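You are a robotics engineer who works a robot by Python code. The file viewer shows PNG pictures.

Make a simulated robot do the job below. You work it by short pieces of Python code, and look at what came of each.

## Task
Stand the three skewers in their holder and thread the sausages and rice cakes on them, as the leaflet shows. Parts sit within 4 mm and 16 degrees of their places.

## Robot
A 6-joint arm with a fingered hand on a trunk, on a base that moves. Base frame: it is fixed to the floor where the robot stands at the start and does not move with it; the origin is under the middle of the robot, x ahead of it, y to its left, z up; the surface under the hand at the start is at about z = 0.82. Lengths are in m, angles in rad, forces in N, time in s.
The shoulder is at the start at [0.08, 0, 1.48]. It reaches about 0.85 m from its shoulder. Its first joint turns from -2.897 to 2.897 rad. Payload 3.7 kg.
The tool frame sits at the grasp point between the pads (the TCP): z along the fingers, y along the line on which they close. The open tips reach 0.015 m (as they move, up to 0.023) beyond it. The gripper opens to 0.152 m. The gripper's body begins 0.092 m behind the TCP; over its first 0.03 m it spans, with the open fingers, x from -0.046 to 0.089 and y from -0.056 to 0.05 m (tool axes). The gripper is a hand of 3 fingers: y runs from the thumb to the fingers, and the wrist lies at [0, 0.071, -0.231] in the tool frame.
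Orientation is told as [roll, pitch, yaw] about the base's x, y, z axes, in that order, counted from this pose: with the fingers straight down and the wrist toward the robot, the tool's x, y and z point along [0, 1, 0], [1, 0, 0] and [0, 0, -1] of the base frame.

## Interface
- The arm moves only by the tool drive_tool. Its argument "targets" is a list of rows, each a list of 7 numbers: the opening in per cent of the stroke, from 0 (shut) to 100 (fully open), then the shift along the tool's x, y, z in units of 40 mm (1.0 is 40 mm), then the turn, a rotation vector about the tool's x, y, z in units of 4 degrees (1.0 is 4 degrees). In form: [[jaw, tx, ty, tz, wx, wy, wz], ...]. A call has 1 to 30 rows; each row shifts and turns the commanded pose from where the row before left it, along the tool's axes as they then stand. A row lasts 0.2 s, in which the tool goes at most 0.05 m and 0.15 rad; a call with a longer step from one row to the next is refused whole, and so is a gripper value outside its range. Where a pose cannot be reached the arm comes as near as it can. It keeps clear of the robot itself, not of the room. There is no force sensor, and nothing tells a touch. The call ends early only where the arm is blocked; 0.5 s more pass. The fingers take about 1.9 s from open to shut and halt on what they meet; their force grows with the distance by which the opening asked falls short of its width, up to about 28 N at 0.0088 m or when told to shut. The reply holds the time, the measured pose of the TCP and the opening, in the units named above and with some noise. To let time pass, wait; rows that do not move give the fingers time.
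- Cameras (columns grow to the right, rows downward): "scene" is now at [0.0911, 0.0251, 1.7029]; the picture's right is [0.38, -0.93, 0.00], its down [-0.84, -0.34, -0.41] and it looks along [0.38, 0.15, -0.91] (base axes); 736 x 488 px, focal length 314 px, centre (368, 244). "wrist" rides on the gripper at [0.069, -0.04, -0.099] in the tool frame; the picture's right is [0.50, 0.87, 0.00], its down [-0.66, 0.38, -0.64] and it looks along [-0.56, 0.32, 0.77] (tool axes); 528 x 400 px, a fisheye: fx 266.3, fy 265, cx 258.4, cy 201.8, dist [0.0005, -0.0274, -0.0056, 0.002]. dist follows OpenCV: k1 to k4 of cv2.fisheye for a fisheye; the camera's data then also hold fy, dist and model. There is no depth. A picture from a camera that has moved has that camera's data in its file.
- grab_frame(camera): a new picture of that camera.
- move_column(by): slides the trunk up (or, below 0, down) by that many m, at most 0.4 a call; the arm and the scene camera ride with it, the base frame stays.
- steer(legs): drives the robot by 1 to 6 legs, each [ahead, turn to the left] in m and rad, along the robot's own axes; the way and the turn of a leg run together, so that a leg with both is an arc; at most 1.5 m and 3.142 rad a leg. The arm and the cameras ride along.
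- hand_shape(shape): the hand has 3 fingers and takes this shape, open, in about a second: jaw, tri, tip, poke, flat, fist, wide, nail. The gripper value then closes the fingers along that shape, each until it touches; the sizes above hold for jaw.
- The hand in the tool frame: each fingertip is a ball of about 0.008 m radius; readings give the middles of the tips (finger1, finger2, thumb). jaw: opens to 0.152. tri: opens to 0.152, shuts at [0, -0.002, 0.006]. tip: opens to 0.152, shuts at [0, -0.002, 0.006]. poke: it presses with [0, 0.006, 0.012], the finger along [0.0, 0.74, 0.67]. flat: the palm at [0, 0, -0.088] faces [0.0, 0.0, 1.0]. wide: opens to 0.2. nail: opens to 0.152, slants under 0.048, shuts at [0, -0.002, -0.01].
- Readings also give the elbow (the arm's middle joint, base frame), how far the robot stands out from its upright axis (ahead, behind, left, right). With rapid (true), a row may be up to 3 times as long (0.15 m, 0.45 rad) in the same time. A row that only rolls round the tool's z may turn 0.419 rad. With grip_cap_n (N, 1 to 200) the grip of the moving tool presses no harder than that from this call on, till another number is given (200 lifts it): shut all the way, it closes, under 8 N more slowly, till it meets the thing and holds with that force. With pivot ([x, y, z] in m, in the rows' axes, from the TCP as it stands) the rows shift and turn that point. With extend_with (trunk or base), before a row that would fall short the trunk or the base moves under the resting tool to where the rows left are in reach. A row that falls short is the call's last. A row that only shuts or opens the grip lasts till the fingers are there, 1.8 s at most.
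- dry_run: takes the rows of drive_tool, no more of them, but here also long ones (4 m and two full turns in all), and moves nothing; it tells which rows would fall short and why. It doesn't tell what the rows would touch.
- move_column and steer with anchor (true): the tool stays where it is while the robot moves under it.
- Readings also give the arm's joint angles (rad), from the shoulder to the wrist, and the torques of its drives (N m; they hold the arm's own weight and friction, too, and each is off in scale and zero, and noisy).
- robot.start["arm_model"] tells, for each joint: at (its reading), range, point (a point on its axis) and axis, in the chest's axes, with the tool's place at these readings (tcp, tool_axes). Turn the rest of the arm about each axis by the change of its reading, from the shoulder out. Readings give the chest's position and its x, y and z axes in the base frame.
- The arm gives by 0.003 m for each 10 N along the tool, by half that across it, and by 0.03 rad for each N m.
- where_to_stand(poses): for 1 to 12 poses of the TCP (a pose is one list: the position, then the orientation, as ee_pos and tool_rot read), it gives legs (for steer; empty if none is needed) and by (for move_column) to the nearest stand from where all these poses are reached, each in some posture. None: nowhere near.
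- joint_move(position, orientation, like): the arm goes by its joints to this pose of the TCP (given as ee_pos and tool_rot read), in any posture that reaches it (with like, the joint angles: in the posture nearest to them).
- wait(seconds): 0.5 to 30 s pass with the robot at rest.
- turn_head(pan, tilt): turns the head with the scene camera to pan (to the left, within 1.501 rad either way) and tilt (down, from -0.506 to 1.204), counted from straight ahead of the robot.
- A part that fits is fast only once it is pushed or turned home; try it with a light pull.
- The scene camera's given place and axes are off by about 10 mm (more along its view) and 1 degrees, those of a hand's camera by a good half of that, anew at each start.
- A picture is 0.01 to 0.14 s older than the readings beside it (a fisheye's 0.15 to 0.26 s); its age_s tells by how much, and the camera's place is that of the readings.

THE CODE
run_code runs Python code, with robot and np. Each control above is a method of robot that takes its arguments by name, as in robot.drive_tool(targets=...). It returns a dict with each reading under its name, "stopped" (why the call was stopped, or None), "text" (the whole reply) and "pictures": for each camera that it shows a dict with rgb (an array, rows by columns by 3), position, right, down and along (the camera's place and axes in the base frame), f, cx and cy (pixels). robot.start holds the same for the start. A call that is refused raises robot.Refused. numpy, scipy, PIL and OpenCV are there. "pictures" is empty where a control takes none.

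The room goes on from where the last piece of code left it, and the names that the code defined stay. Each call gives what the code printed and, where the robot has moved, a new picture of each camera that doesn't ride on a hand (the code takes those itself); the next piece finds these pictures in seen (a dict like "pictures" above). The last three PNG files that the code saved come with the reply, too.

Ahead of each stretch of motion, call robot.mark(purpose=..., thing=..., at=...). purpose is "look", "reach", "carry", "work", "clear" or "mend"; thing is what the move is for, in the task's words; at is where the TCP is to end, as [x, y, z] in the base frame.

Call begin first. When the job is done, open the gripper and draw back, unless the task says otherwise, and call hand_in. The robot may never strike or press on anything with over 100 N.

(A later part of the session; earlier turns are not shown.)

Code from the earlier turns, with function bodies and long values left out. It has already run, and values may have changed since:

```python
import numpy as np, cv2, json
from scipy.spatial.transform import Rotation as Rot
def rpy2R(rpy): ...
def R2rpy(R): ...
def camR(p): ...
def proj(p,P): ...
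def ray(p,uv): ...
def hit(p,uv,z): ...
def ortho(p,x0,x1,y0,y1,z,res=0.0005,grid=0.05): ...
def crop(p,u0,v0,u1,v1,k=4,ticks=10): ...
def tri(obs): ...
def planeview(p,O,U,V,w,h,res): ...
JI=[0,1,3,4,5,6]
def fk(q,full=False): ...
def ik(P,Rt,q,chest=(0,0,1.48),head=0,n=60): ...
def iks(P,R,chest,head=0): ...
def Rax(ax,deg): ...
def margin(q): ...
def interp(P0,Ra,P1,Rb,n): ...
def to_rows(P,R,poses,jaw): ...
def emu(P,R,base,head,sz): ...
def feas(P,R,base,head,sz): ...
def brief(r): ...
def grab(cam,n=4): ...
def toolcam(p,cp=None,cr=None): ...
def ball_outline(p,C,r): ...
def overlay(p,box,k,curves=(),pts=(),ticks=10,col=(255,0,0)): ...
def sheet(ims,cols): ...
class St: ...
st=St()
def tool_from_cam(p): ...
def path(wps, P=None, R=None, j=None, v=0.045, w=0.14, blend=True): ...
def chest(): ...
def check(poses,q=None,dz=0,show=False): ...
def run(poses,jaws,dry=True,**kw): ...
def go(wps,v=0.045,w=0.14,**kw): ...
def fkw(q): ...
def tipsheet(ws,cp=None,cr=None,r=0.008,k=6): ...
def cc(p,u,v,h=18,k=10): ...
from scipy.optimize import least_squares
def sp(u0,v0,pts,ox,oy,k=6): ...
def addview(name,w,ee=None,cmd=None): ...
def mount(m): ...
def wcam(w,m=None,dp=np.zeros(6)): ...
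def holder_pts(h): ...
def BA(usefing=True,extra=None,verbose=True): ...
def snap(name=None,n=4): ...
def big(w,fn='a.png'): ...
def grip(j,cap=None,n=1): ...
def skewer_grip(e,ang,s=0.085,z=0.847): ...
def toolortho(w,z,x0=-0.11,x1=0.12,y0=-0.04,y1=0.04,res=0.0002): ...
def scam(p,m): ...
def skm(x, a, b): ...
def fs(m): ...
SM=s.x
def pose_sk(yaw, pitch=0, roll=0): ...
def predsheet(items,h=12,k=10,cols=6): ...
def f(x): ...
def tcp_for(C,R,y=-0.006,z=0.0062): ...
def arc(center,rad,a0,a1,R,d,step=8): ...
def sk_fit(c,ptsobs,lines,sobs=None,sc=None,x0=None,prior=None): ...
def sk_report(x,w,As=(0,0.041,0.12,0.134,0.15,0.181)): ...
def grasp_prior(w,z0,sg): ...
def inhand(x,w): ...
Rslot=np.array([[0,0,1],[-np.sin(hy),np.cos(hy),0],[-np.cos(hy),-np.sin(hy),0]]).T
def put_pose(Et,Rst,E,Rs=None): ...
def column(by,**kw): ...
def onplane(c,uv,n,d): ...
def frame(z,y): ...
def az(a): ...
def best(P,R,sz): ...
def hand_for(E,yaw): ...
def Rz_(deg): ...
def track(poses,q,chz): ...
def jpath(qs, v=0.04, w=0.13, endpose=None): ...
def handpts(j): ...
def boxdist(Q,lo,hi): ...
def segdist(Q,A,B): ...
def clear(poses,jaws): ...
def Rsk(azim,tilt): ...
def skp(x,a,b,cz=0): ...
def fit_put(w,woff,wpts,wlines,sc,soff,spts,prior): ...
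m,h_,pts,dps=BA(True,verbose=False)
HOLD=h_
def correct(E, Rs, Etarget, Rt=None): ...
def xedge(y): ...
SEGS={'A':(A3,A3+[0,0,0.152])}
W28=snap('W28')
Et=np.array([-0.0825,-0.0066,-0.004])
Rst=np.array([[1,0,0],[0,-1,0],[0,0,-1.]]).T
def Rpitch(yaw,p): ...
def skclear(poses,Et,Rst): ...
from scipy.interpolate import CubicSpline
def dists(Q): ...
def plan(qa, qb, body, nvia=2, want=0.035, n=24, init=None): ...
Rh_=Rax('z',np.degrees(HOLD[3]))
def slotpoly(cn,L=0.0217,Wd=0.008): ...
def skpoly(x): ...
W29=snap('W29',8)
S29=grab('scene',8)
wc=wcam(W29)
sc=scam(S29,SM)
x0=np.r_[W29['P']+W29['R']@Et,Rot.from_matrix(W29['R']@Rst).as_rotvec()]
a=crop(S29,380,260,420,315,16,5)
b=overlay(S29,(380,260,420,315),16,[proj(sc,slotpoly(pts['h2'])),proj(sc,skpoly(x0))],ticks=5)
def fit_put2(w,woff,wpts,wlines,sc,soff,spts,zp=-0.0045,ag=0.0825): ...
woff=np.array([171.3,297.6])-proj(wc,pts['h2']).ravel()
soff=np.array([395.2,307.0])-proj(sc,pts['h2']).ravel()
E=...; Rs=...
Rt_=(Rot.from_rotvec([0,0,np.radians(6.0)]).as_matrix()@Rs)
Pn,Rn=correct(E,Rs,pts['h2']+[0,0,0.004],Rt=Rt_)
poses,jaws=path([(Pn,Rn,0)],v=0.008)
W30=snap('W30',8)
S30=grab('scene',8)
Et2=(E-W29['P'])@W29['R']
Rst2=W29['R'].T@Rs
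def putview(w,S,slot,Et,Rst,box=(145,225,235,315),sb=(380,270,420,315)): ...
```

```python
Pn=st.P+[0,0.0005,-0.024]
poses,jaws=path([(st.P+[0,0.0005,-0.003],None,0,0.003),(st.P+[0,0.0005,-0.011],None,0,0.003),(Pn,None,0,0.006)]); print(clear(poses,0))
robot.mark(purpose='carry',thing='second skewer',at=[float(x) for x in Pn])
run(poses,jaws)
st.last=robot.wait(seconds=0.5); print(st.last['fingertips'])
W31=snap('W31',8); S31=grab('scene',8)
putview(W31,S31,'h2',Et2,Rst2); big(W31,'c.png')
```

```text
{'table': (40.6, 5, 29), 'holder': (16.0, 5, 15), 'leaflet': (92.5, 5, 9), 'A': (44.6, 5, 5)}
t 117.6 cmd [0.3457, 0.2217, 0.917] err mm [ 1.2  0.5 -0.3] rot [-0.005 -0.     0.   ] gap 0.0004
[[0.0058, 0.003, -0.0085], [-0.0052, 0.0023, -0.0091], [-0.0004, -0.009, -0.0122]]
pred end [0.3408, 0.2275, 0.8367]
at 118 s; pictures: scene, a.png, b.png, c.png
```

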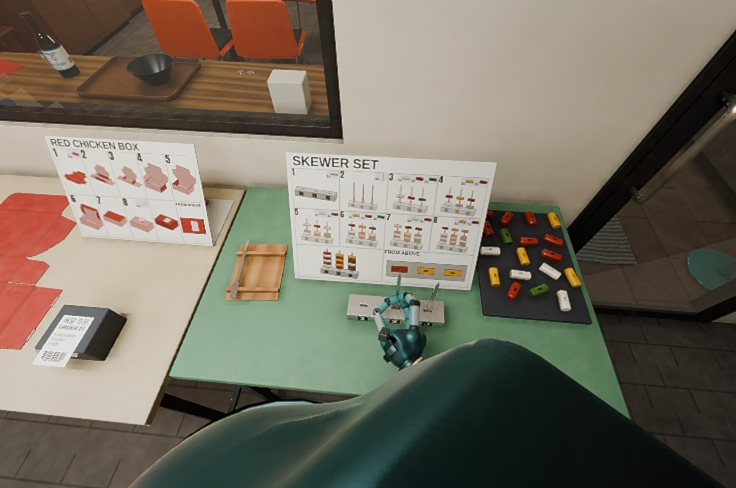

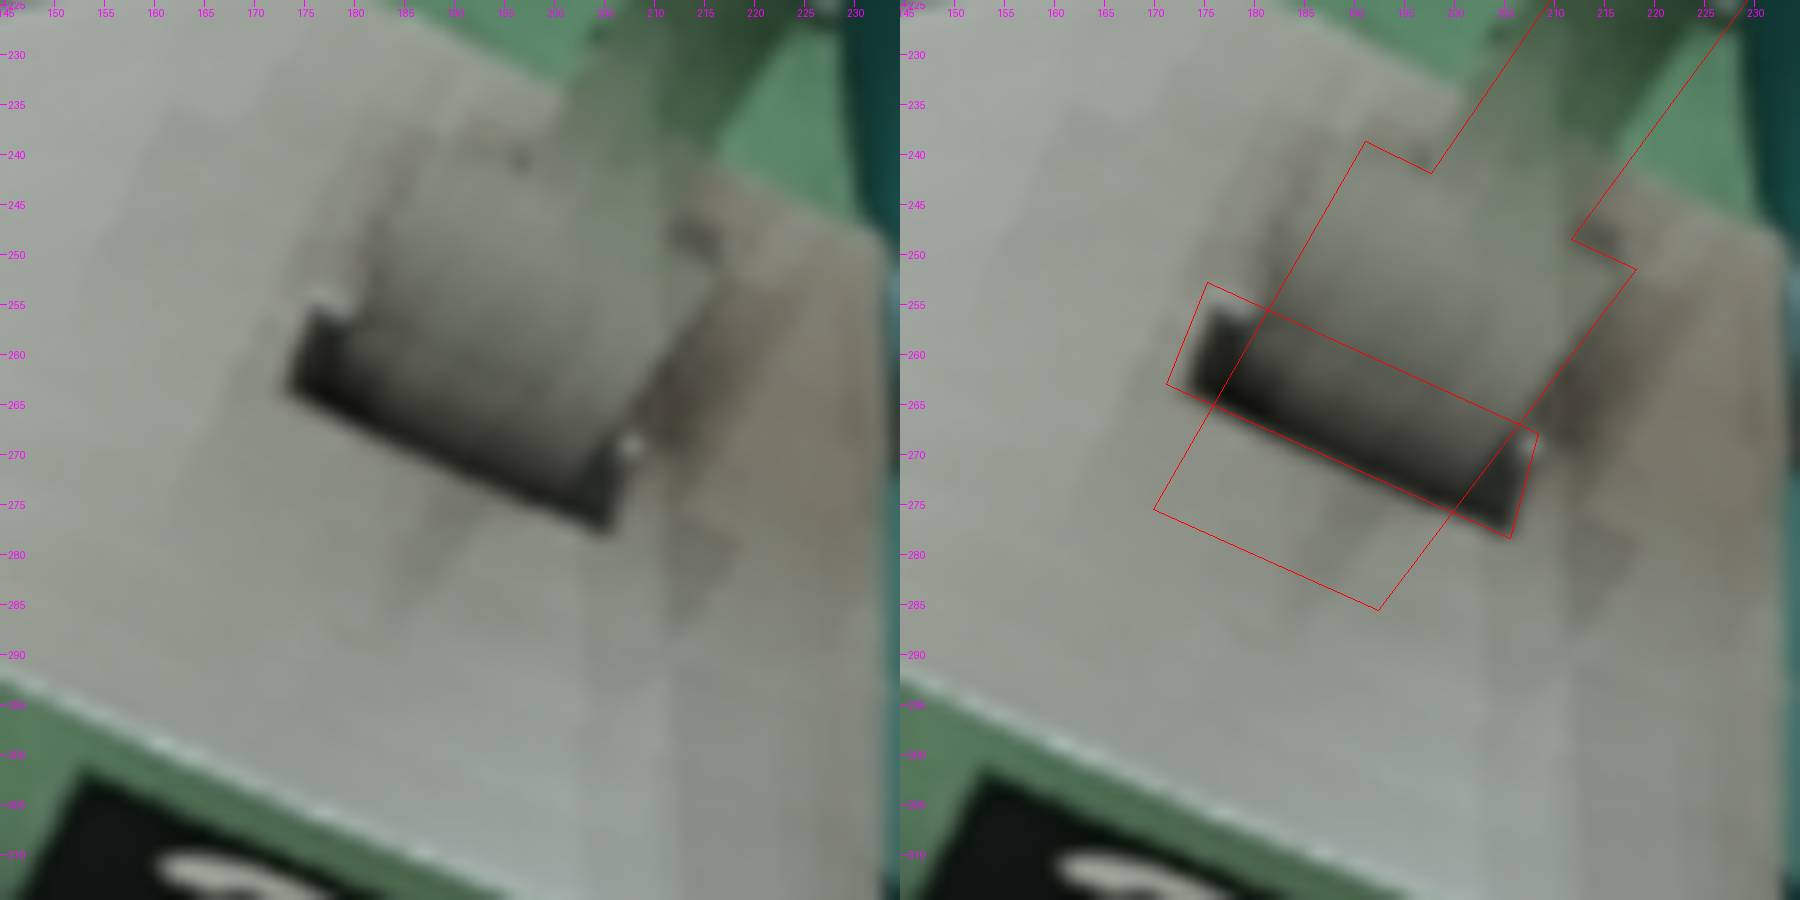

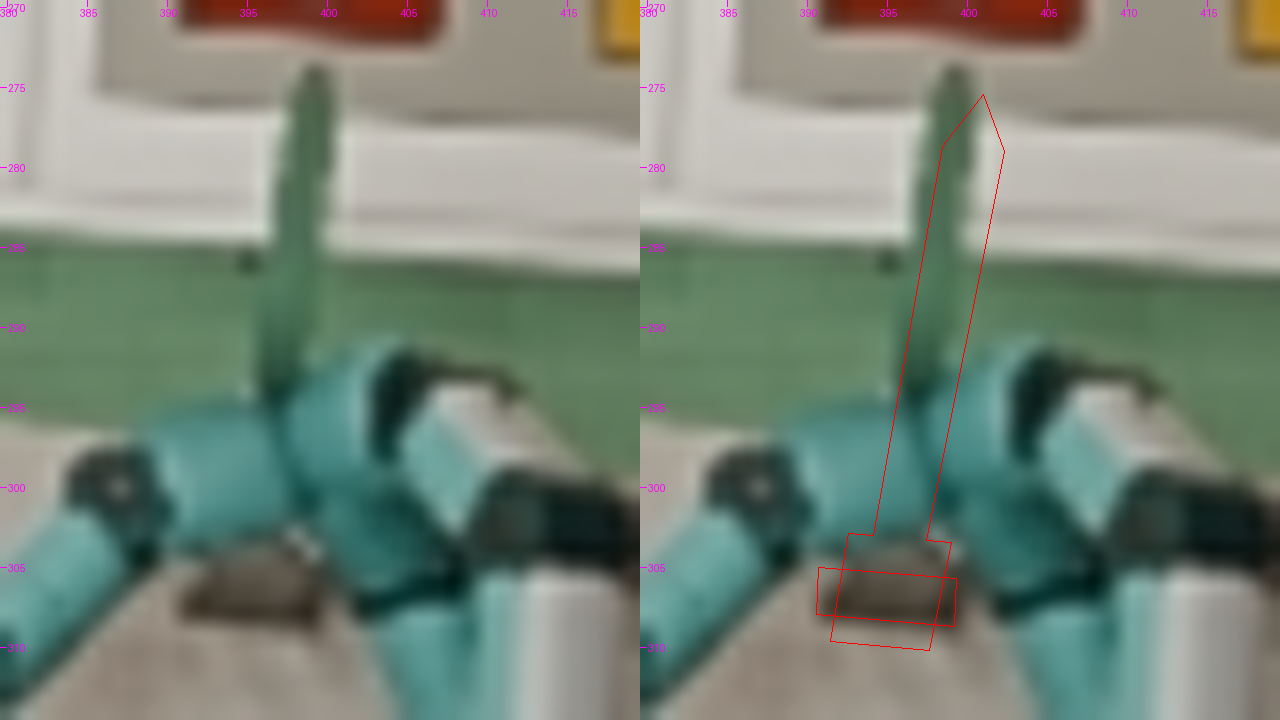

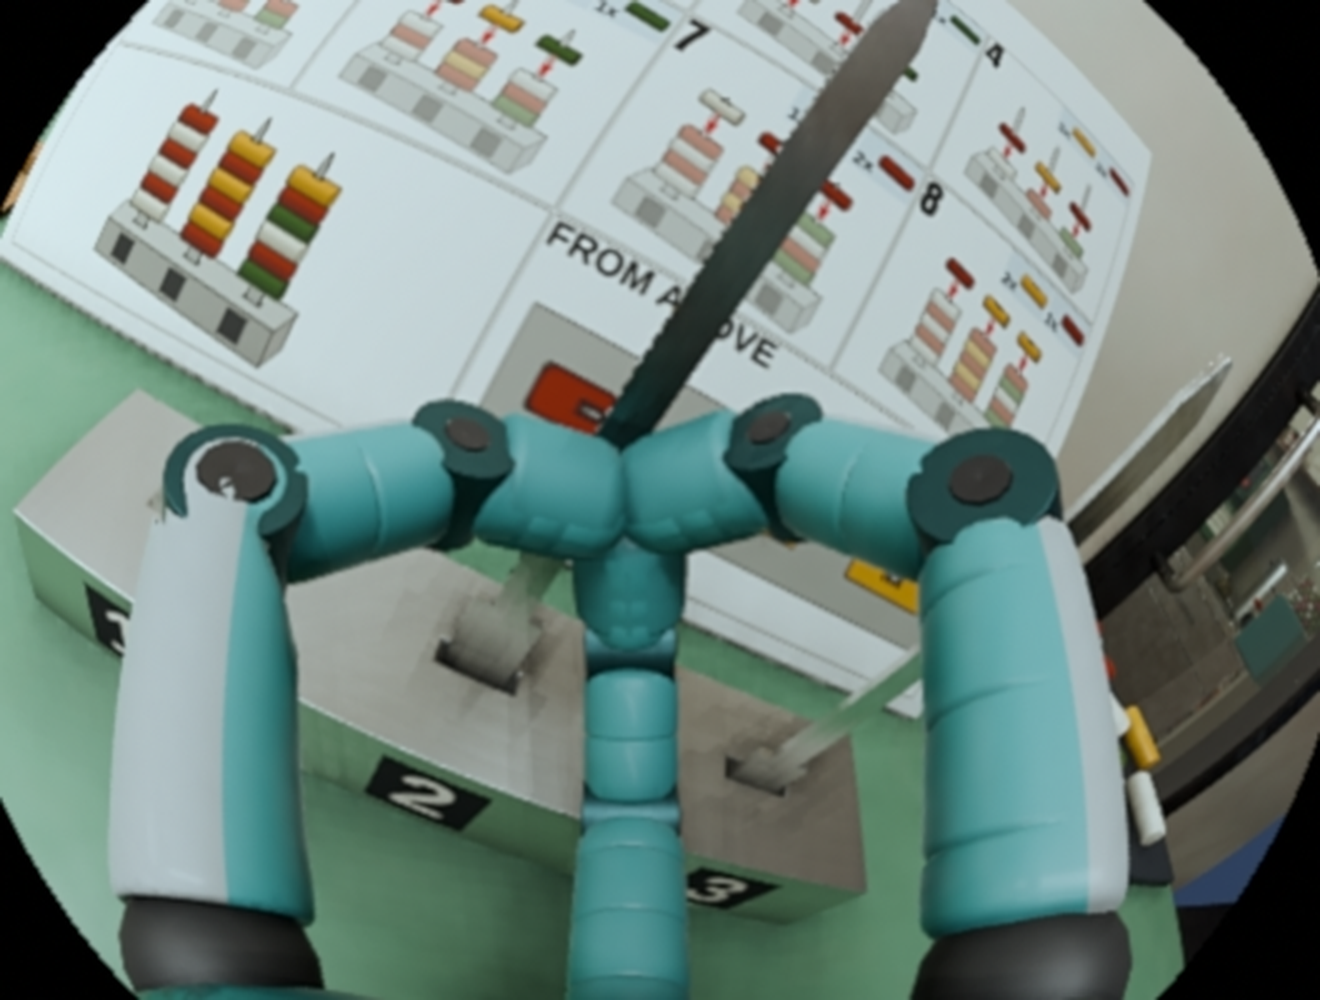

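```python
Pn=st.P-st.R[:,2]*0.004
robot.mark(purpose='clear',thing='second skewer',at=[float(x) for x in Pn])
run([(Pn,st.R)]*2,[15,15])
st.last=robot.wait(seconds=0.5); print(st.last['fingertips'])
W32=snap('W32',8); S32=grab('scene',8)
def stand(slot): return np.r_[pts[slot]-[0,0,0.030],Rot.from_matrix(Rslot).as_rotvec()]
wc=wcam(W32); sc=scam(S32,SM)
overlay(W32,(120,0,528,340),3,[proj(wc,skpoly(stand(s))) for s in('h2','h3')],ticks=20).save('a.png')
overlay(S32,(380,265,450,320),16,[proj(sc,skpoly(stand(s))) for s in('h2','h3')],ticks=5).save('b.png')
crop(W32,160,215,240,295,10,5).save('c.png')
```

```text
t 119.0 cmd [0.3417, 0.2211, 0.917] err mm [ 1.1  0.3 -1. ] rot [-0.004 -0.001  0.001] gap 0.0209
[[0.0167, 0.0108, -0.0103], [-0.0165, 0.0104, -0.0099], [0.0001, -0.0196, -0.0095]]
at 120 s; pictures: scene, a.png, b.png, c.png
```

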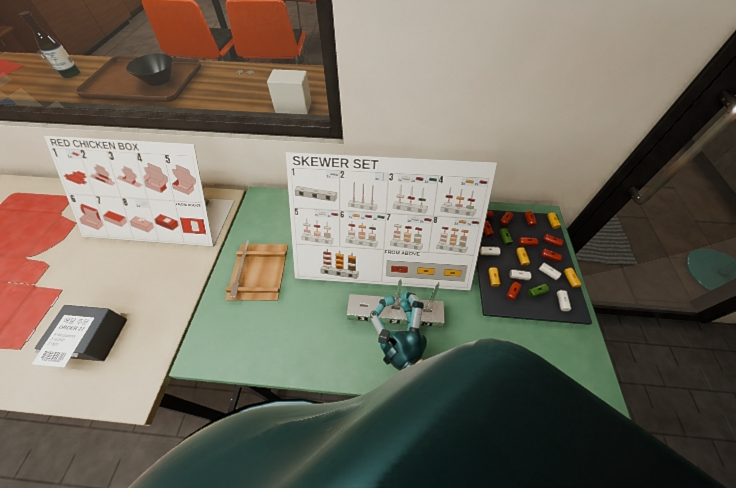

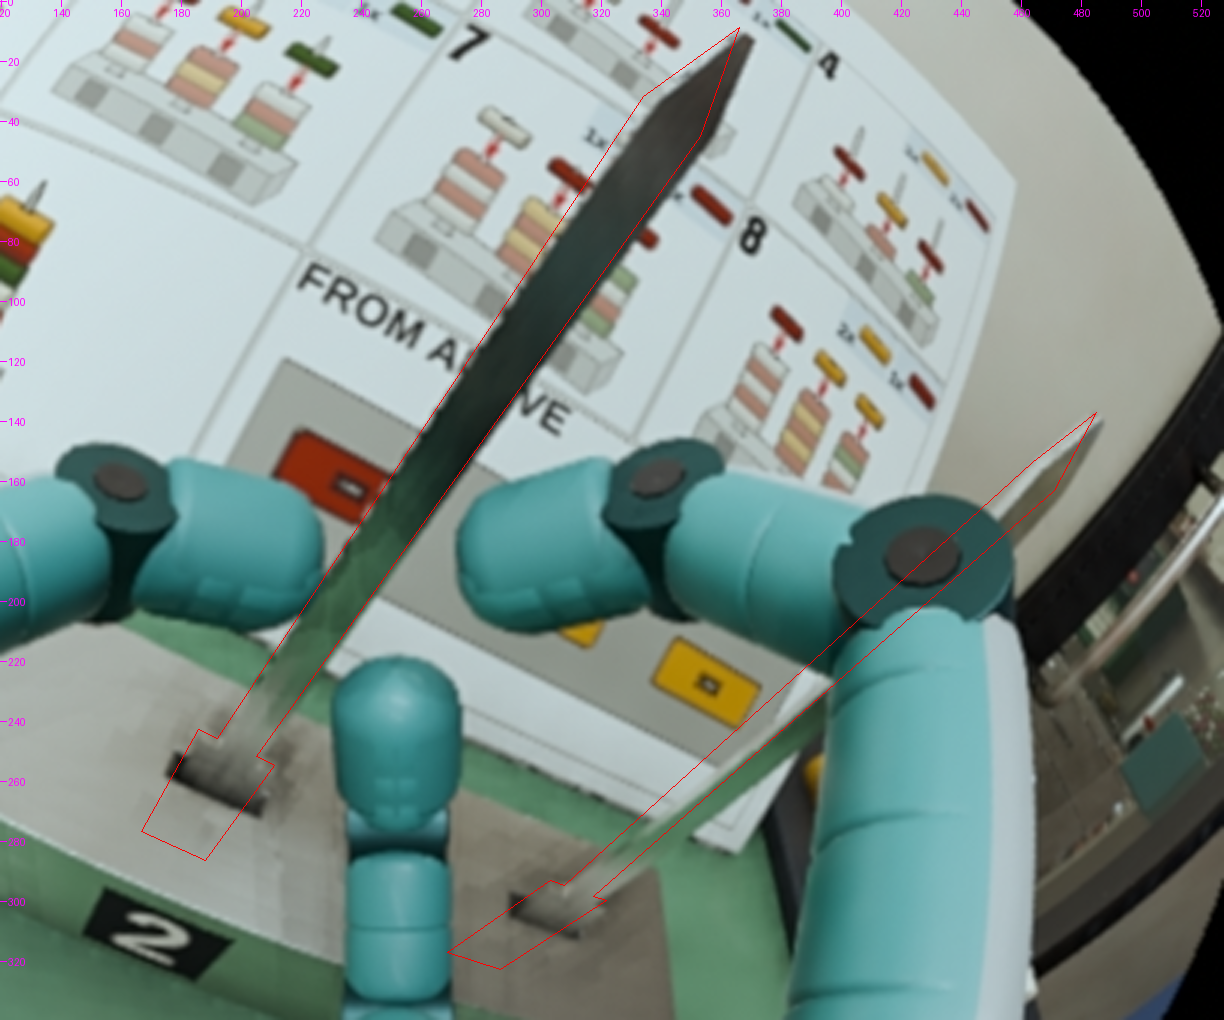

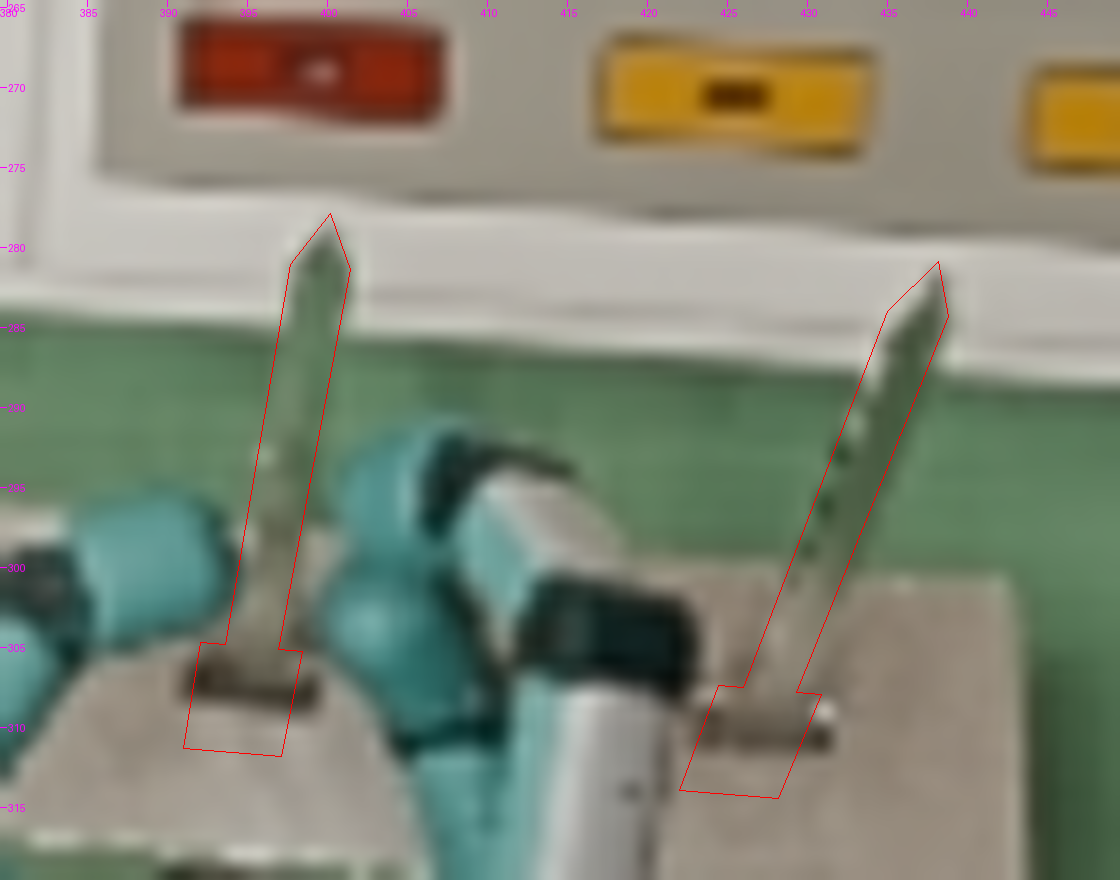

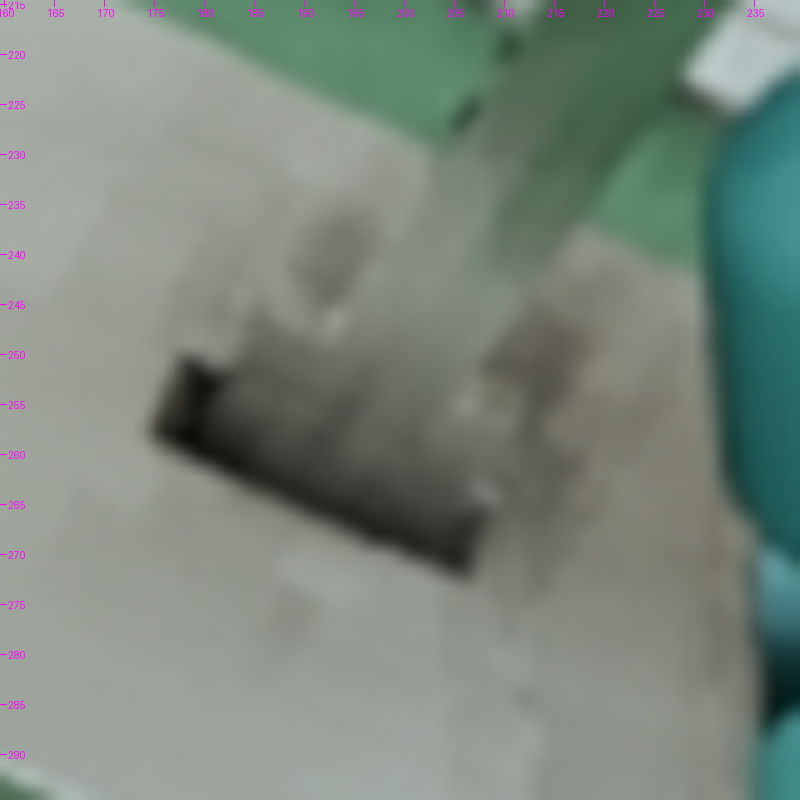

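```python
SEGS['B']=(pts['h2'].copy(),pts['h2']+[0,0,0.152])
print({k:pts[k].round(4).tolist() for k in ('sC1','sC2','sCe')})
ortho(wcam(W28),0.30,0.50,0.60,0.70,0.8412,0.0002,0.01).save('a.png')
```

```text
{'sC1': [0.3539, 0.6607, 0.8418], 'sC2': [0.355, 0.652, 0.8419], 'sCe': [0.3125, 0.6498, 0.8417]}
at 120 s; pictures: a.png
```

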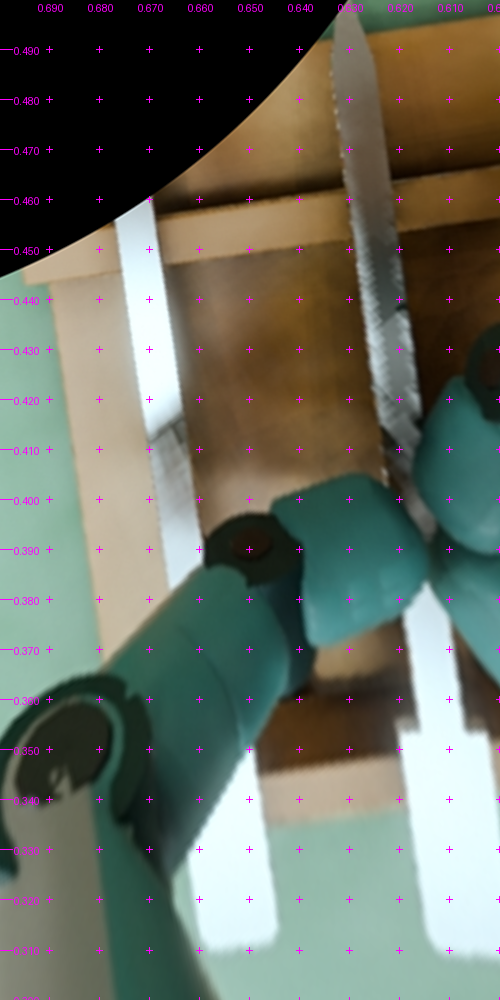

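```python
yawC=8.25; Cpt=np.array([0.3108,0.6520,0.8402])+0.084*az(yawC)
RC=pose_sk(yawC); PC=tcp_for(Cpt,RC,-0.005,-0.0052); print(Cpt,PC)
c,h=chest(); qn=np.array(st.last['joint angles'])
Pa=st.P-st.R[:,2]*0.03+[0,0,0.02]; qa,e1=ik(Pa,st.R,qn,c,h)
Ppre=PC+[0,0,0.022]; qb,e2=ik(Ppre+[0,0,0.01],RC,[0.4,0.75,0,0.8,0.66,-1.3,1.87],c,h); qe,e3=ik(Ppre,RC,qb,c,h); qg,e4=ik(PC,RC,qb,c,h); print(e1,e2,e3,e4,qa,qe,qg)
body=np.vstack([handpts(17),[[0,0.071,-0.231,0.075]]])
init=np.array([(qa+(qb-qa)*t+np.array([0,0,0,0.35,0,0,0]))[JI] for t in (1/3,2/3)]).ravel()
Q=plan(qa,qb,body,init=init,want=0.03)
poses=jpath([qn]+list(Q)+[qe],endpose=(Ppre,RC),v=0.04,w=0.13)
print(check(poses,show=True)); cl_=clear(poses,17); print(cl_,len(poses))
print(robot.dry_run(targets=to_rows(st.P,st.R,poses+[(PC,RC)],17)[:30])['text'])
```

```text
[0.394 0.664 0.84 ] [0.395 0.659 0.835]
3.593052773271658e-05 8.362571094686133e-05 3.2262064298886084e-05 4.515329728531569e-05 [ 1.918 -0.247  0.     1.683  1.542 -1.779 -0.137] [ 0.368  0.853  0.     0.619  0.659 -1.186  1.895] [ 0.368  0.934  0.     0.358  0.715 -1.046  1.767]
cost 1.3068792082354812 clear mm [ 15.  11.  29.  57.  96. 142. 166. 175. 161. 135. 116. 122. 113.  78.  53.  35.  29.  47.  73.  90.  65.  41.  23.  10.]
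[0.311 0.216 0.935] [ 1.92 -0.25  1.68  1.54 -1.78 -0.13] 0.23 [-0.06  0.31  1.01]
[0.316 0.198 0.921] [ 1.93 -0.26  1.72  1.49 -1.71 -0.03] 0.3 [-0.06  0.31  1.01]
[0.318 0.178 0.908] [ 1.94 -0.26  1.76  1.43 -1.63  0.08] 0.37 [-0.06  0.32  1.01]
[0.318 0.156 0.898] [ 1.95 -0.27  1.8   1.38 -1.56  0.19] 0.45 [-0.06  0.32  1.01]
[0.315 0.133 0.891] [ 1.96 -0.27  1.83  1.32 -1.48  0.3 ] 0.52 [-0.06  0.32  1.01]
[0.31  0.11  0.886] [ 1.96 -0.28  1.87  1.27 -1.41  0.41] 0.6 [-0.06  0.32  1.01]
[0.302 0.086 0.884] [ 1.97 -0.28  1.91  1.21 -1.33  0.53] 0.65 [-0.06  0.32  1.01]
[0.292 0.063 0.885] [ 1.98 -0.29  1.95  1.15 -1.26  0.64] 0.61 [-0.06  0.32  1.01]
[0.282 0.04  0.889] [ 1.98 -0.29  1.99  1.09 -1.18  0.77] 0.57 [-0.06  0.32  1.01]
[0.27  0.019 0.896] [ 1.99 -0.3   2.03  1.03 -1.1   0.89] 0.53 [-0.06  0.33  1.01]
[ 0.257 -0.001  0.907] [ 1.99 -0.3   2.07  0.97 -1.02  1.01] 0.49 [-0.07  0.33  1.01]
[ 0.245 -0.018  0.921] [ 1.99 -0.3   2.12  0.9  -0.93  1.14] 0.45 [-0.07  0.33  1.01]
[ 0.234 -0.034  0.937] [ 1.99 -0.3   2.16  0.84 -0.85  1.27] 0.41 [-0.07  0.33  1.01]
[ 0.224 -0.047  0.957] [ 1.98 -0.31  2.2   0.76 -0.77  1.41] 0.36 [-0.07  0.33  1.01]
[ 0.216 -0.058  0.979] [ 1.97 -0.3   2.25  0.69 -0.68  1.55] 0.32 [-0.07  0.33  1.01]
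[ 0.211 -0.065  1.005] [ 1.96 -0.3   2.29  0.61 -0.6   1.7 ] 0.28 [-0.07  0.33  1.01]
[ 0.211 -0.068  1.033] [ 1.93 -0.3   2.33  0.53 -0.52  1.86] 0.23 [-0.07  0.32  1.01]
[ 0.218 -0.067  1.063] [ 1.89 -0.29  2.37  0.44 -0.44  2.02] 0.19 [-0.07  0.32  1.01]
[ 0.23  -0.06   1.094] [ 1.84 -0.27  2.41  0.34 -0.37  2.18] 0.15 [-0.07  0.32  1.01]
[ 0.254 -0.044  1.121] [ 1.76 -0.25  2.44  0.25 -0.33  2.33] 0.13 [-0.06  0.31  1.01]
[ 0.28  -0.024  1.141] [ 1.68 -0.22  2.45  0.17 -0.31  2.46] 0.11 [-0.06  0.3   1.01]
[0.309 0.001 1.155] [ 1.59 -0.19  2.46  0.09 -0.3   2.56] 0.11 [-0.05  0.29  1.  ]
[0.337 0.028 1.161] [ 1.5  -0.16  2.45  0.04 -0.32  2.63] 0.11 [-0.05  0.28  1.  ]
[0.363 0.058 1.167] [ 1.4  -0.13  2.45 -0.01 -0.34  2.7 ] 0.12 [-0.04  0.27  1.  ]
[0.389 0.089 1.165] [ 1.31 -0.09  2.43 -0.05 -0.37  2.74] 0.14 [-0.03  0.27  1.  ]
[0.411 0.122 1.165] [ 1.22 -0.06  2.41 -0.09 -0.4   2.78] 0.16 [-0.01  0.27  1.  ]
[0.431 0.156 1.16 ] [ 1.14 -0.03  2.38 -0.12 -0.44  2.8 ] 0.18 [-0.    0.27  1.  ]
[0.448 0.192 1.154] [ 1.05  0.01  2.36 -0.14 -0.48  2.82] 0.18 [0.01 0.27 1.01]
[0.463 0.228 1.147] [ 0.97  0.04  2.33 -0.16 -0.53  2.83] 0.17 [0.02 0.27 1.01]
[0.475 0.265 1.139] [ 0.89  0.08  2.29 -0.17 -0.57  2.84] 0.16 [0.03 0.28 1.01]
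[0.484 0.303 1.13 ] [ 0.81  0.11  2.26 -0.18 -0.62  2.84] 0.16 [0.04 0.28 1.01]
[0.49  0.341 1.12 ] [ 0.74  0.15  2.21 -0.19 -0.66  2.84] 0.17 [0.05 0.29 1.01]
[0.493 0.38  1.109] [ 0.67  0.18  2.17 -0.19 -0.71  2.83] 0.17 [0.06 0.3  1.02]
[0.494 0.418 1.096] [ 0.6   0.22  2.12 -0.18 -0.76  2.81] 0.19 [0.07 0.31 1.02]
[0.491 0.455 1.083] [ 0.53  0.26  2.06 -0.18 -0.81  2.79] 0.21 [0.08 0.33 1.03]
[0.487 0.492 1.068] [ 0.47  0.3   2.   -0.16 -0.86  2.77] 0.24 [0.09 0.34 1.03]
[0.48  0.528 1.052] [ 0.41  0.34  1.93 -0.14 -0.9   2.73] 0.27 [0.09 0.35 1.04]
[0.472 0.562 1.033] [ 0.37  0.39  1.83 -0.1  -0.95  2.68] 0.32 [0.1  0.37 1.04]
[0.463 0.592 1.013] [ 0.32  0.44  1.74 -0.05 -1.    2.63] 0.37 [0.11 0.38 1.05]
[0.454 0.616 0.992] [ 0.3   0.49  1.63  0.01 -1.04  2.57] 0.43 [0.12 0.39 1.06]
[0.446 0.634 0.971] [ 0.28  0.53  1.52  0.07 -1.07  2.5 ] 0.51 [0.13 0.41 1.07]
[0.438 0.648 0.95 ] [ 0.28  0.58  1.4   0.15 -1.11  2.42] 0.58 [0.13 0.42 1.08]
[0.43  0.657 0.93 ] [ 0.28  0.63  1.27  0.23 -1.14  2.33] 0.67 [0.14 0.42 1.09]
[0.422 0.662 0.909] [ 0.29  0.68  1.13  0.33 -1.16  2.24] 0.76 [0.16 0.43 1.1 ]
[0.414 0.663 0.891] [ 0.32  0.74  0.98  0.44 -1.19  2.13] 0.68 [0.17 0.43 1.12]
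[0.404 0.661 0.876] [ 0.34  0.79  0.82  0.55 -1.21  2.02] 0.52 [0.18 0.44 1.13]
[0.395 0.659 0.857] [ 0.37  0.85  0.62  0.66 -1.19  1.89] 0.32 [0.2  0.44 1.15]
{'margin': np.float64(0.11), 'maxstep': np.float64(0.2), 'elbowz': np.float64(1.003), 'q': array([ 0.37,  0.85,  0.  ,  0.62,  0.66, -1.19,  1.89])}
{'table': (22.0, 46, 0), 'holder': (7.7, 4, 9), 'leaflet': (29.3, 36, 0), 'A': (5.5, 3, 0), 'B': (9.2, 1, 18)} 47
every row is in reach
fingertips at the last pose, as now bent (base frame): [[0.462, 0.25, 1.142], [0.465, 0.281, 1.128], [0.478, 0.276, 1.16]]
at 120 s; pictures: scene
```

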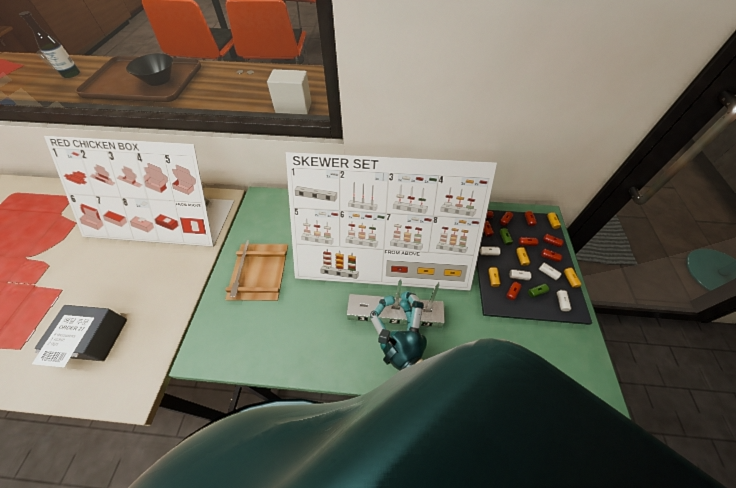

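```python
def plan2(qa,qb,body,inits,nvia=2,want=0.03,n=28,ramp=0.25,elb=0.075,mg=0.12):
    ts=np.linspace(0,1,nvia+2); tt=np.linspace(0,1,n)
    def qs(x):
        V=np.zeros((nvia,7)); V[:,JI]=x.reshape(nvia,6); return CubicSpline(ts,np.vstack([qa,V,qb]),bc_type='natural')(tt)
    c,h=chest(); Rz=Rax('z',np.degrees(h))
    def cl(q):
        p,R,pp,_=fk(q,True); P=Rz@p+c; R=Rz@R; return (dists(P+body[:,:3]@R.T)-body[:,3]).min(),P,pp[2]
    c0,c1=cl(qa)[0],cl(qb)[0]; lim=np.minimum(want,np.minimum(c0+tt*ramp,c1+(1-tt)*ramp))
    def f(x):
        Q=qs(x); cs=[cl(q) for q in Q]; d=np.array([a[0] for a in cs]); Ps=np.array([a[1] for a in cs]); el=np.array([a[2] for a in cs])
        return np.r_[np.diff(Q[:,JI],axis=0).ravel()*0.5,np.diff(Ps,axis=0).ravel()*3,np.maximum(0,lim-d)*40,np.maximum(0,elb-el[:,0])*30,np.maximum(0,mg-np.array([margin(q) for q in Q]))*3]
    res=[least_squares(f,np.array([q[JI] for q in x0]).ravel(),max_nfev=30) for x0 in inits]; print([round(s.cost,3) for s in res])
    s=min(res,key=lambda s:s.cost); Q=qs(s.x); print('clear mm',np.round([cl(q)[0]*1000 for q in Q])); return Q
Pa=st.P-st.R[:,2]*0.025+[0,0.005,0.03]; qa,e1=ik(Pa,st.R,qn,c,h)
lin=lambda t:qa+(qb-qa)*t
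inits=[[lin(1/3)+d1,lin(2/3)+d2] for d1,d2 in [([0,0,0,0.7,0,-0.2,0],[0,0,0,0.7,0,-0.2,0]),([0,0,0,0.5,0.3,-0.2,0],[0,0,0,0.5,0.2,-0.2,0]),([-0.1,-0.2,0,0.5,0.2,-0.4,0],[0,-0.1,0,0.5,0,-0.3,0]),([0,0.1,0,0.9,0.3,0,0],[0,0,0,0.7,0,0,0])]]
Q=plan2(qa,qb,body,inits)
poses=jpath([qn]+list(Q)+[qe],endpose=(Ppre,RC),v=0.04,w=0.13)
print(check(poses,show=True)); cl_=clear(poses,17); print(cl_,len(poses))
print(robot.dry_run(targets=to_rows(st.P,st.R,poses+[(PC,RC)],17)[:30])['text'])
```

```text
[np.float64(0.595), np.float64(0.149), np.float64(0.125), np.float64(0.458)]
clear mm [ 9. 16. 36. 33. 31. 30. 35. 33. 30. 33. 40. 51. 47. 48. 45. 46. 50. 55. 59. 61. 60. 57. 52. 45. 37. 28. 19. 10.]
[0.315 0.224 0.946] [ 1.88 -0.26  1.73  1.55 -1.75 -0.1 ] 0.26 [-0.06  0.31  1.01]
[0.319 0.256 0.941] [ 1.79 -0.25  1.76  1.5  -1.77 -0.06] 0.24 [-0.06  0.31  1.01]
[0.32  0.289 0.936] [ 1.69 -0.24  1.78  1.45 -1.78 -0.01] 0.22 [-0.06  0.3   1.01]
[0.318 0.32  0.931] [ 1.59 -0.23  1.81  1.4  -1.8   0.03] 0.2 [-0.06  0.3   1.01]
[0.313 0.351 0.925] [ 1.49 -0.21  1.83  1.35 -1.82  0.09] 0.19 [-0.06  0.29  1.01]
[0.307 0.381 0.919] [ 1.38 -0.19  1.86  1.29 -1.84  0.15] 0.17 [-0.06  0.28  1.  ]
[0.299 0.409 0.913] [ 1.27 -0.17  1.88  1.24 -1.86  0.22] 0.15 [-0.05  0.28  1.  ]
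[0.292 0.436 0.906] [ 1.15 -0.14  1.89  1.18 -1.87  0.3 ] 0.13 [-0.04  0.27  1.  ]
[0.289 0.464 0.9  ] [ 1.01 -0.08  1.89  1.12 -1.88  0.42] 0.12 [-0.02  0.27  1.  ]
[0.296 0.493 0.896] [ 0.88  0.    1.86  1.07 -1.88  0.59] 0.12 [0.01 0.28 1.01]
[0.314 0.517 0.896] [ 0.78  0.11  1.79  1.04 -1.86  0.79] 0.15 [0.04 0.29 1.01]
[0.335 0.537 0.901] [ 0.72  0.21  1.71  1.03 -1.83  0.96] 0.18 [0.07 0.3  1.02]
[0.354 0.553 0.907] [ 0.69  0.3   1.62  1.02 -1.79  1.11] 0.22 [0.1  0.31 1.03]
[0.371 0.568 0.913] [ 0.66  0.39  1.53  1.02 -1.75  1.25] 0.26 [0.12 0.33 1.04]
[0.385 0.581 0.919] [ 0.63  0.47  1.43  1.01 -1.7   1.37] 0.31 [0.14 0.34 1.06]
[0.397 0.596 0.923] [ 0.6   0.54  1.33  0.99 -1.65  1.49] 0.36 [0.16 0.35 1.07]
[0.405 0.61  0.923] [ 0.57  0.61  1.22  0.96 -1.58  1.6 ] 0.42 [0.18 0.37 1.09]
[0.409 0.626 0.917] [ 0.53  0.68  1.1   0.9  -1.51  1.7 ] 0.5 [0.19 0.38 1.1 ]
[0.408 0.64  0.904] [ 0.48  0.74  0.96  0.83 -1.42  1.79] 0.59 [0.19 0.4  1.12]
[0.402 0.652 0.884] [ 0.42  0.8   0.81  0.73 -1.31  1.87] 0.51 [0.2  0.42 1.13]
[0.395 0.659 0.857] [ 0.37  0.85  0.62  0.66 -1.19  1.89] 0.32 [0.2  0.44 1.15]
{'margin': np.float64(0.12), 'maxstep': np.float64(0.19), 'elbowz': np.float64(1.003), 'q': array([ 0.37,  0.85,  0.  ,  0.62,  0.66, -1.19,  1.89])}
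{'table': (22.0, 20, 0), 'holder': (29.7, 5, 13), 'leaflet': (58.5, 14, 6), 'A': (55.5, 0, 2), 'B': (9.3, 0, 9)} 21
every row is in reach
fingertips at the last pose, as now bent (base frame): [[0.415, 0.653, 0.845], [0.381, 0.648, 0.845], [0.394, 0.68, 0.844]]
at 120 s; pictures: scene
```

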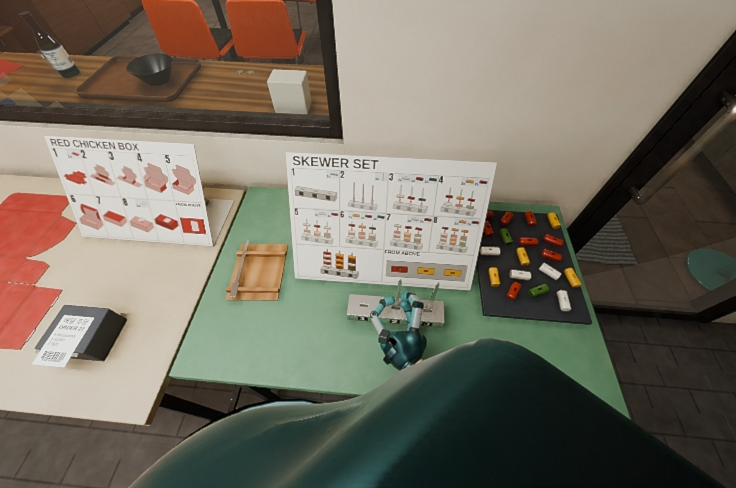

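```python
poses=[(st.P-st.R[:,2]*0.015+[0,0,0.008],st.R)]+poses
robot.mark(purpose='clear',thing='second skewer',at=[float(x) for x in poses[1][0]])
jw=[15,16]+[17]*(len(poses)-2)
robot.mark(purpose='reach',thing='third skewer',at=[float(x) for x in PC])
run(poses,jw)
st.last=robot.wait(seconds=0.5); print(st.last['fingertips'])
W33=snap('W33',6)
ortho(wcam(W33),0.30,0.50,0.62,0.70,0.8412,0.0002,0.01).save('a.png'); big(W33,'b.png')
```

```text
t 124.5 cmd [0.3946, 0.6591, 0.857] err mm [2.5 2.2 0.1] rot [-0.004  0.007 -0.004] gap 0.0244
[[0.018, 0.0107, -0.0097], [-0.0178, 0.0099, -0.0101], [0.0, -0.021, -0.0101]]
at 125 s; pictures: scene, a.png, b.png
```

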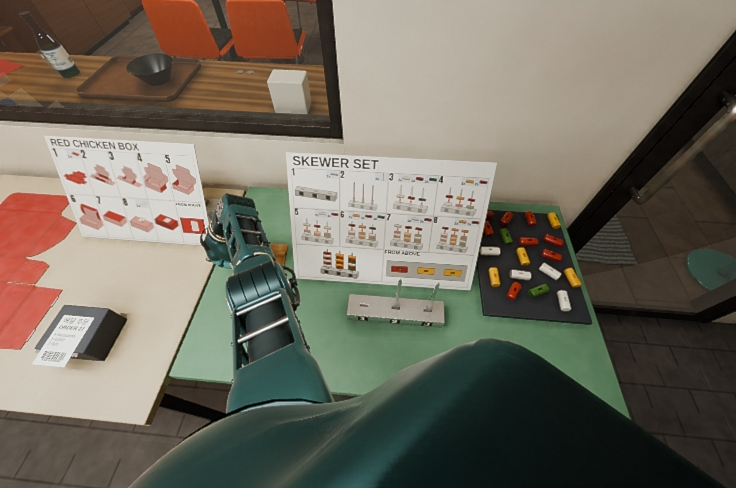

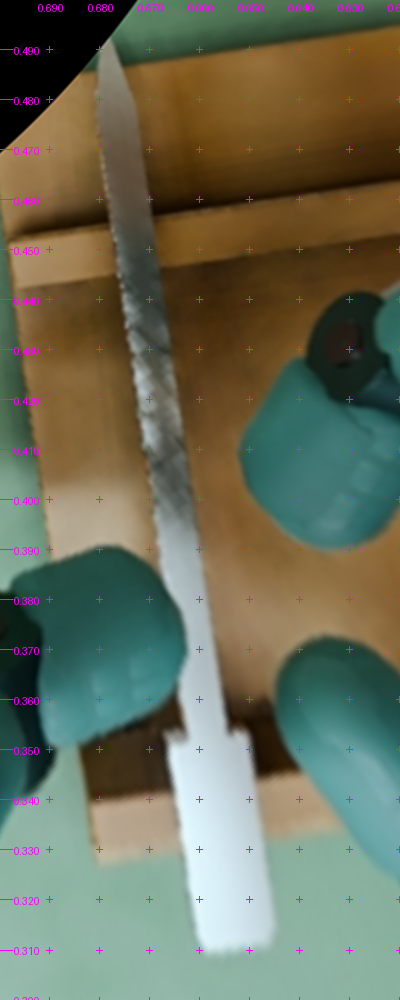

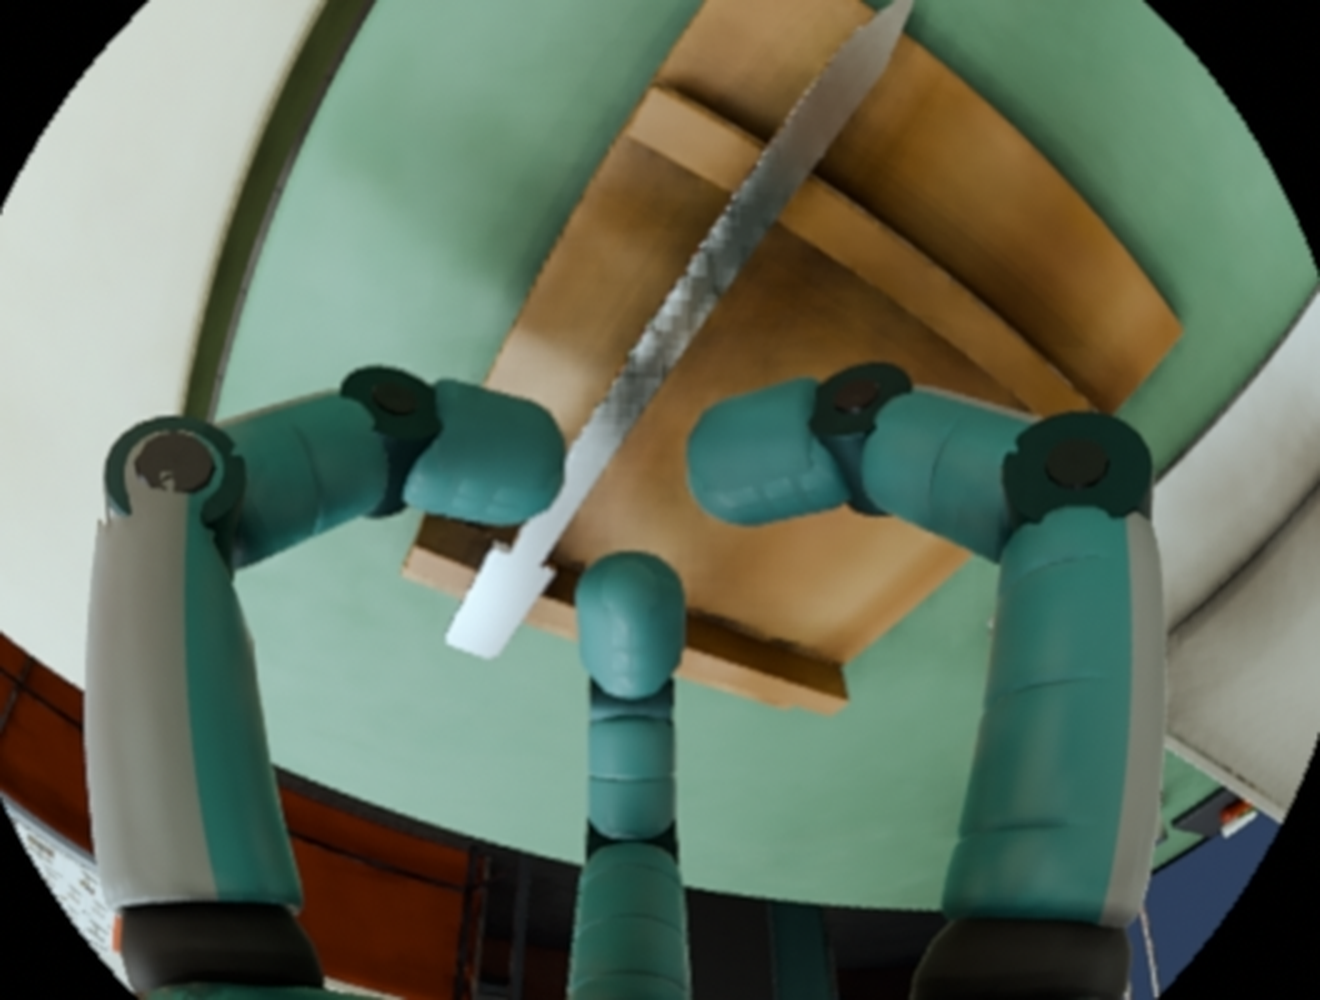

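```python
yawC=7.95; Cpt=np.array([0.3103,0.6528,0.8402])+0.083*az(yawC)
RC=pose_sk(yawC); PC=tcp_for(Cpt,RC,-0.005,-0.0057)
off=W33['P']-st.P; print(off*1000,PC)
Pg=PC-np.array([off[0],off[1],0])
robot.mark(purpose='reach',thing='third skewer',at=[float(x) for x in PC])
go([(Pg+[0,0,0.008],RC,17,0.008),(Pg,RC,17,0.005)])
grip(0,5)
robot.mark(purpose='carry',thing='third skewer',at=[float(x) for x in PC+[0,0,0.012]])
go([(Pg+[0,0,0.012],RC,0,0.004)])
st.last=robot.wait(seconds=0.5); print(st.last['fingertips'],st.last['finger_gap'])
W34=snap('W34',6); big(W34,'b.png'); toolortho(W34,-0.0055).save('a.png'); crop(W34,145,225,235,315,10,5).save('c.png')
```

```text
[ 1.3    0.964 -0.008] [0.393 0.659 0.834]
t 126.2 cmd [0.3919, 0.6584, 0.8345] err mm [ 2.5  0.2 -2. ] rot [ 0.    -0.001 -0.004] gap 0.0244
grip t 127.3 gap 0.0092 tips [[0.0113, 0.0066, -0.0099], [-0.0089, 0.0045, -0.0091], [-0.0002, -0.0154, -0.0095]] None
t 128.2 cmd [0.3919, 0.6584, 0.8465] err mm [2.9 1.2 0. ] rot [ 0.    -0.003 -0.004] gap 0.0069
[[0.007, 0.0041, -0.0123], [-0.0077, 0.0043, -0.0107], [0.0003, -0.0134, -0.0098]] 0.0069
at 129 s; pictures: scene, b.png, a.png, c.png
```

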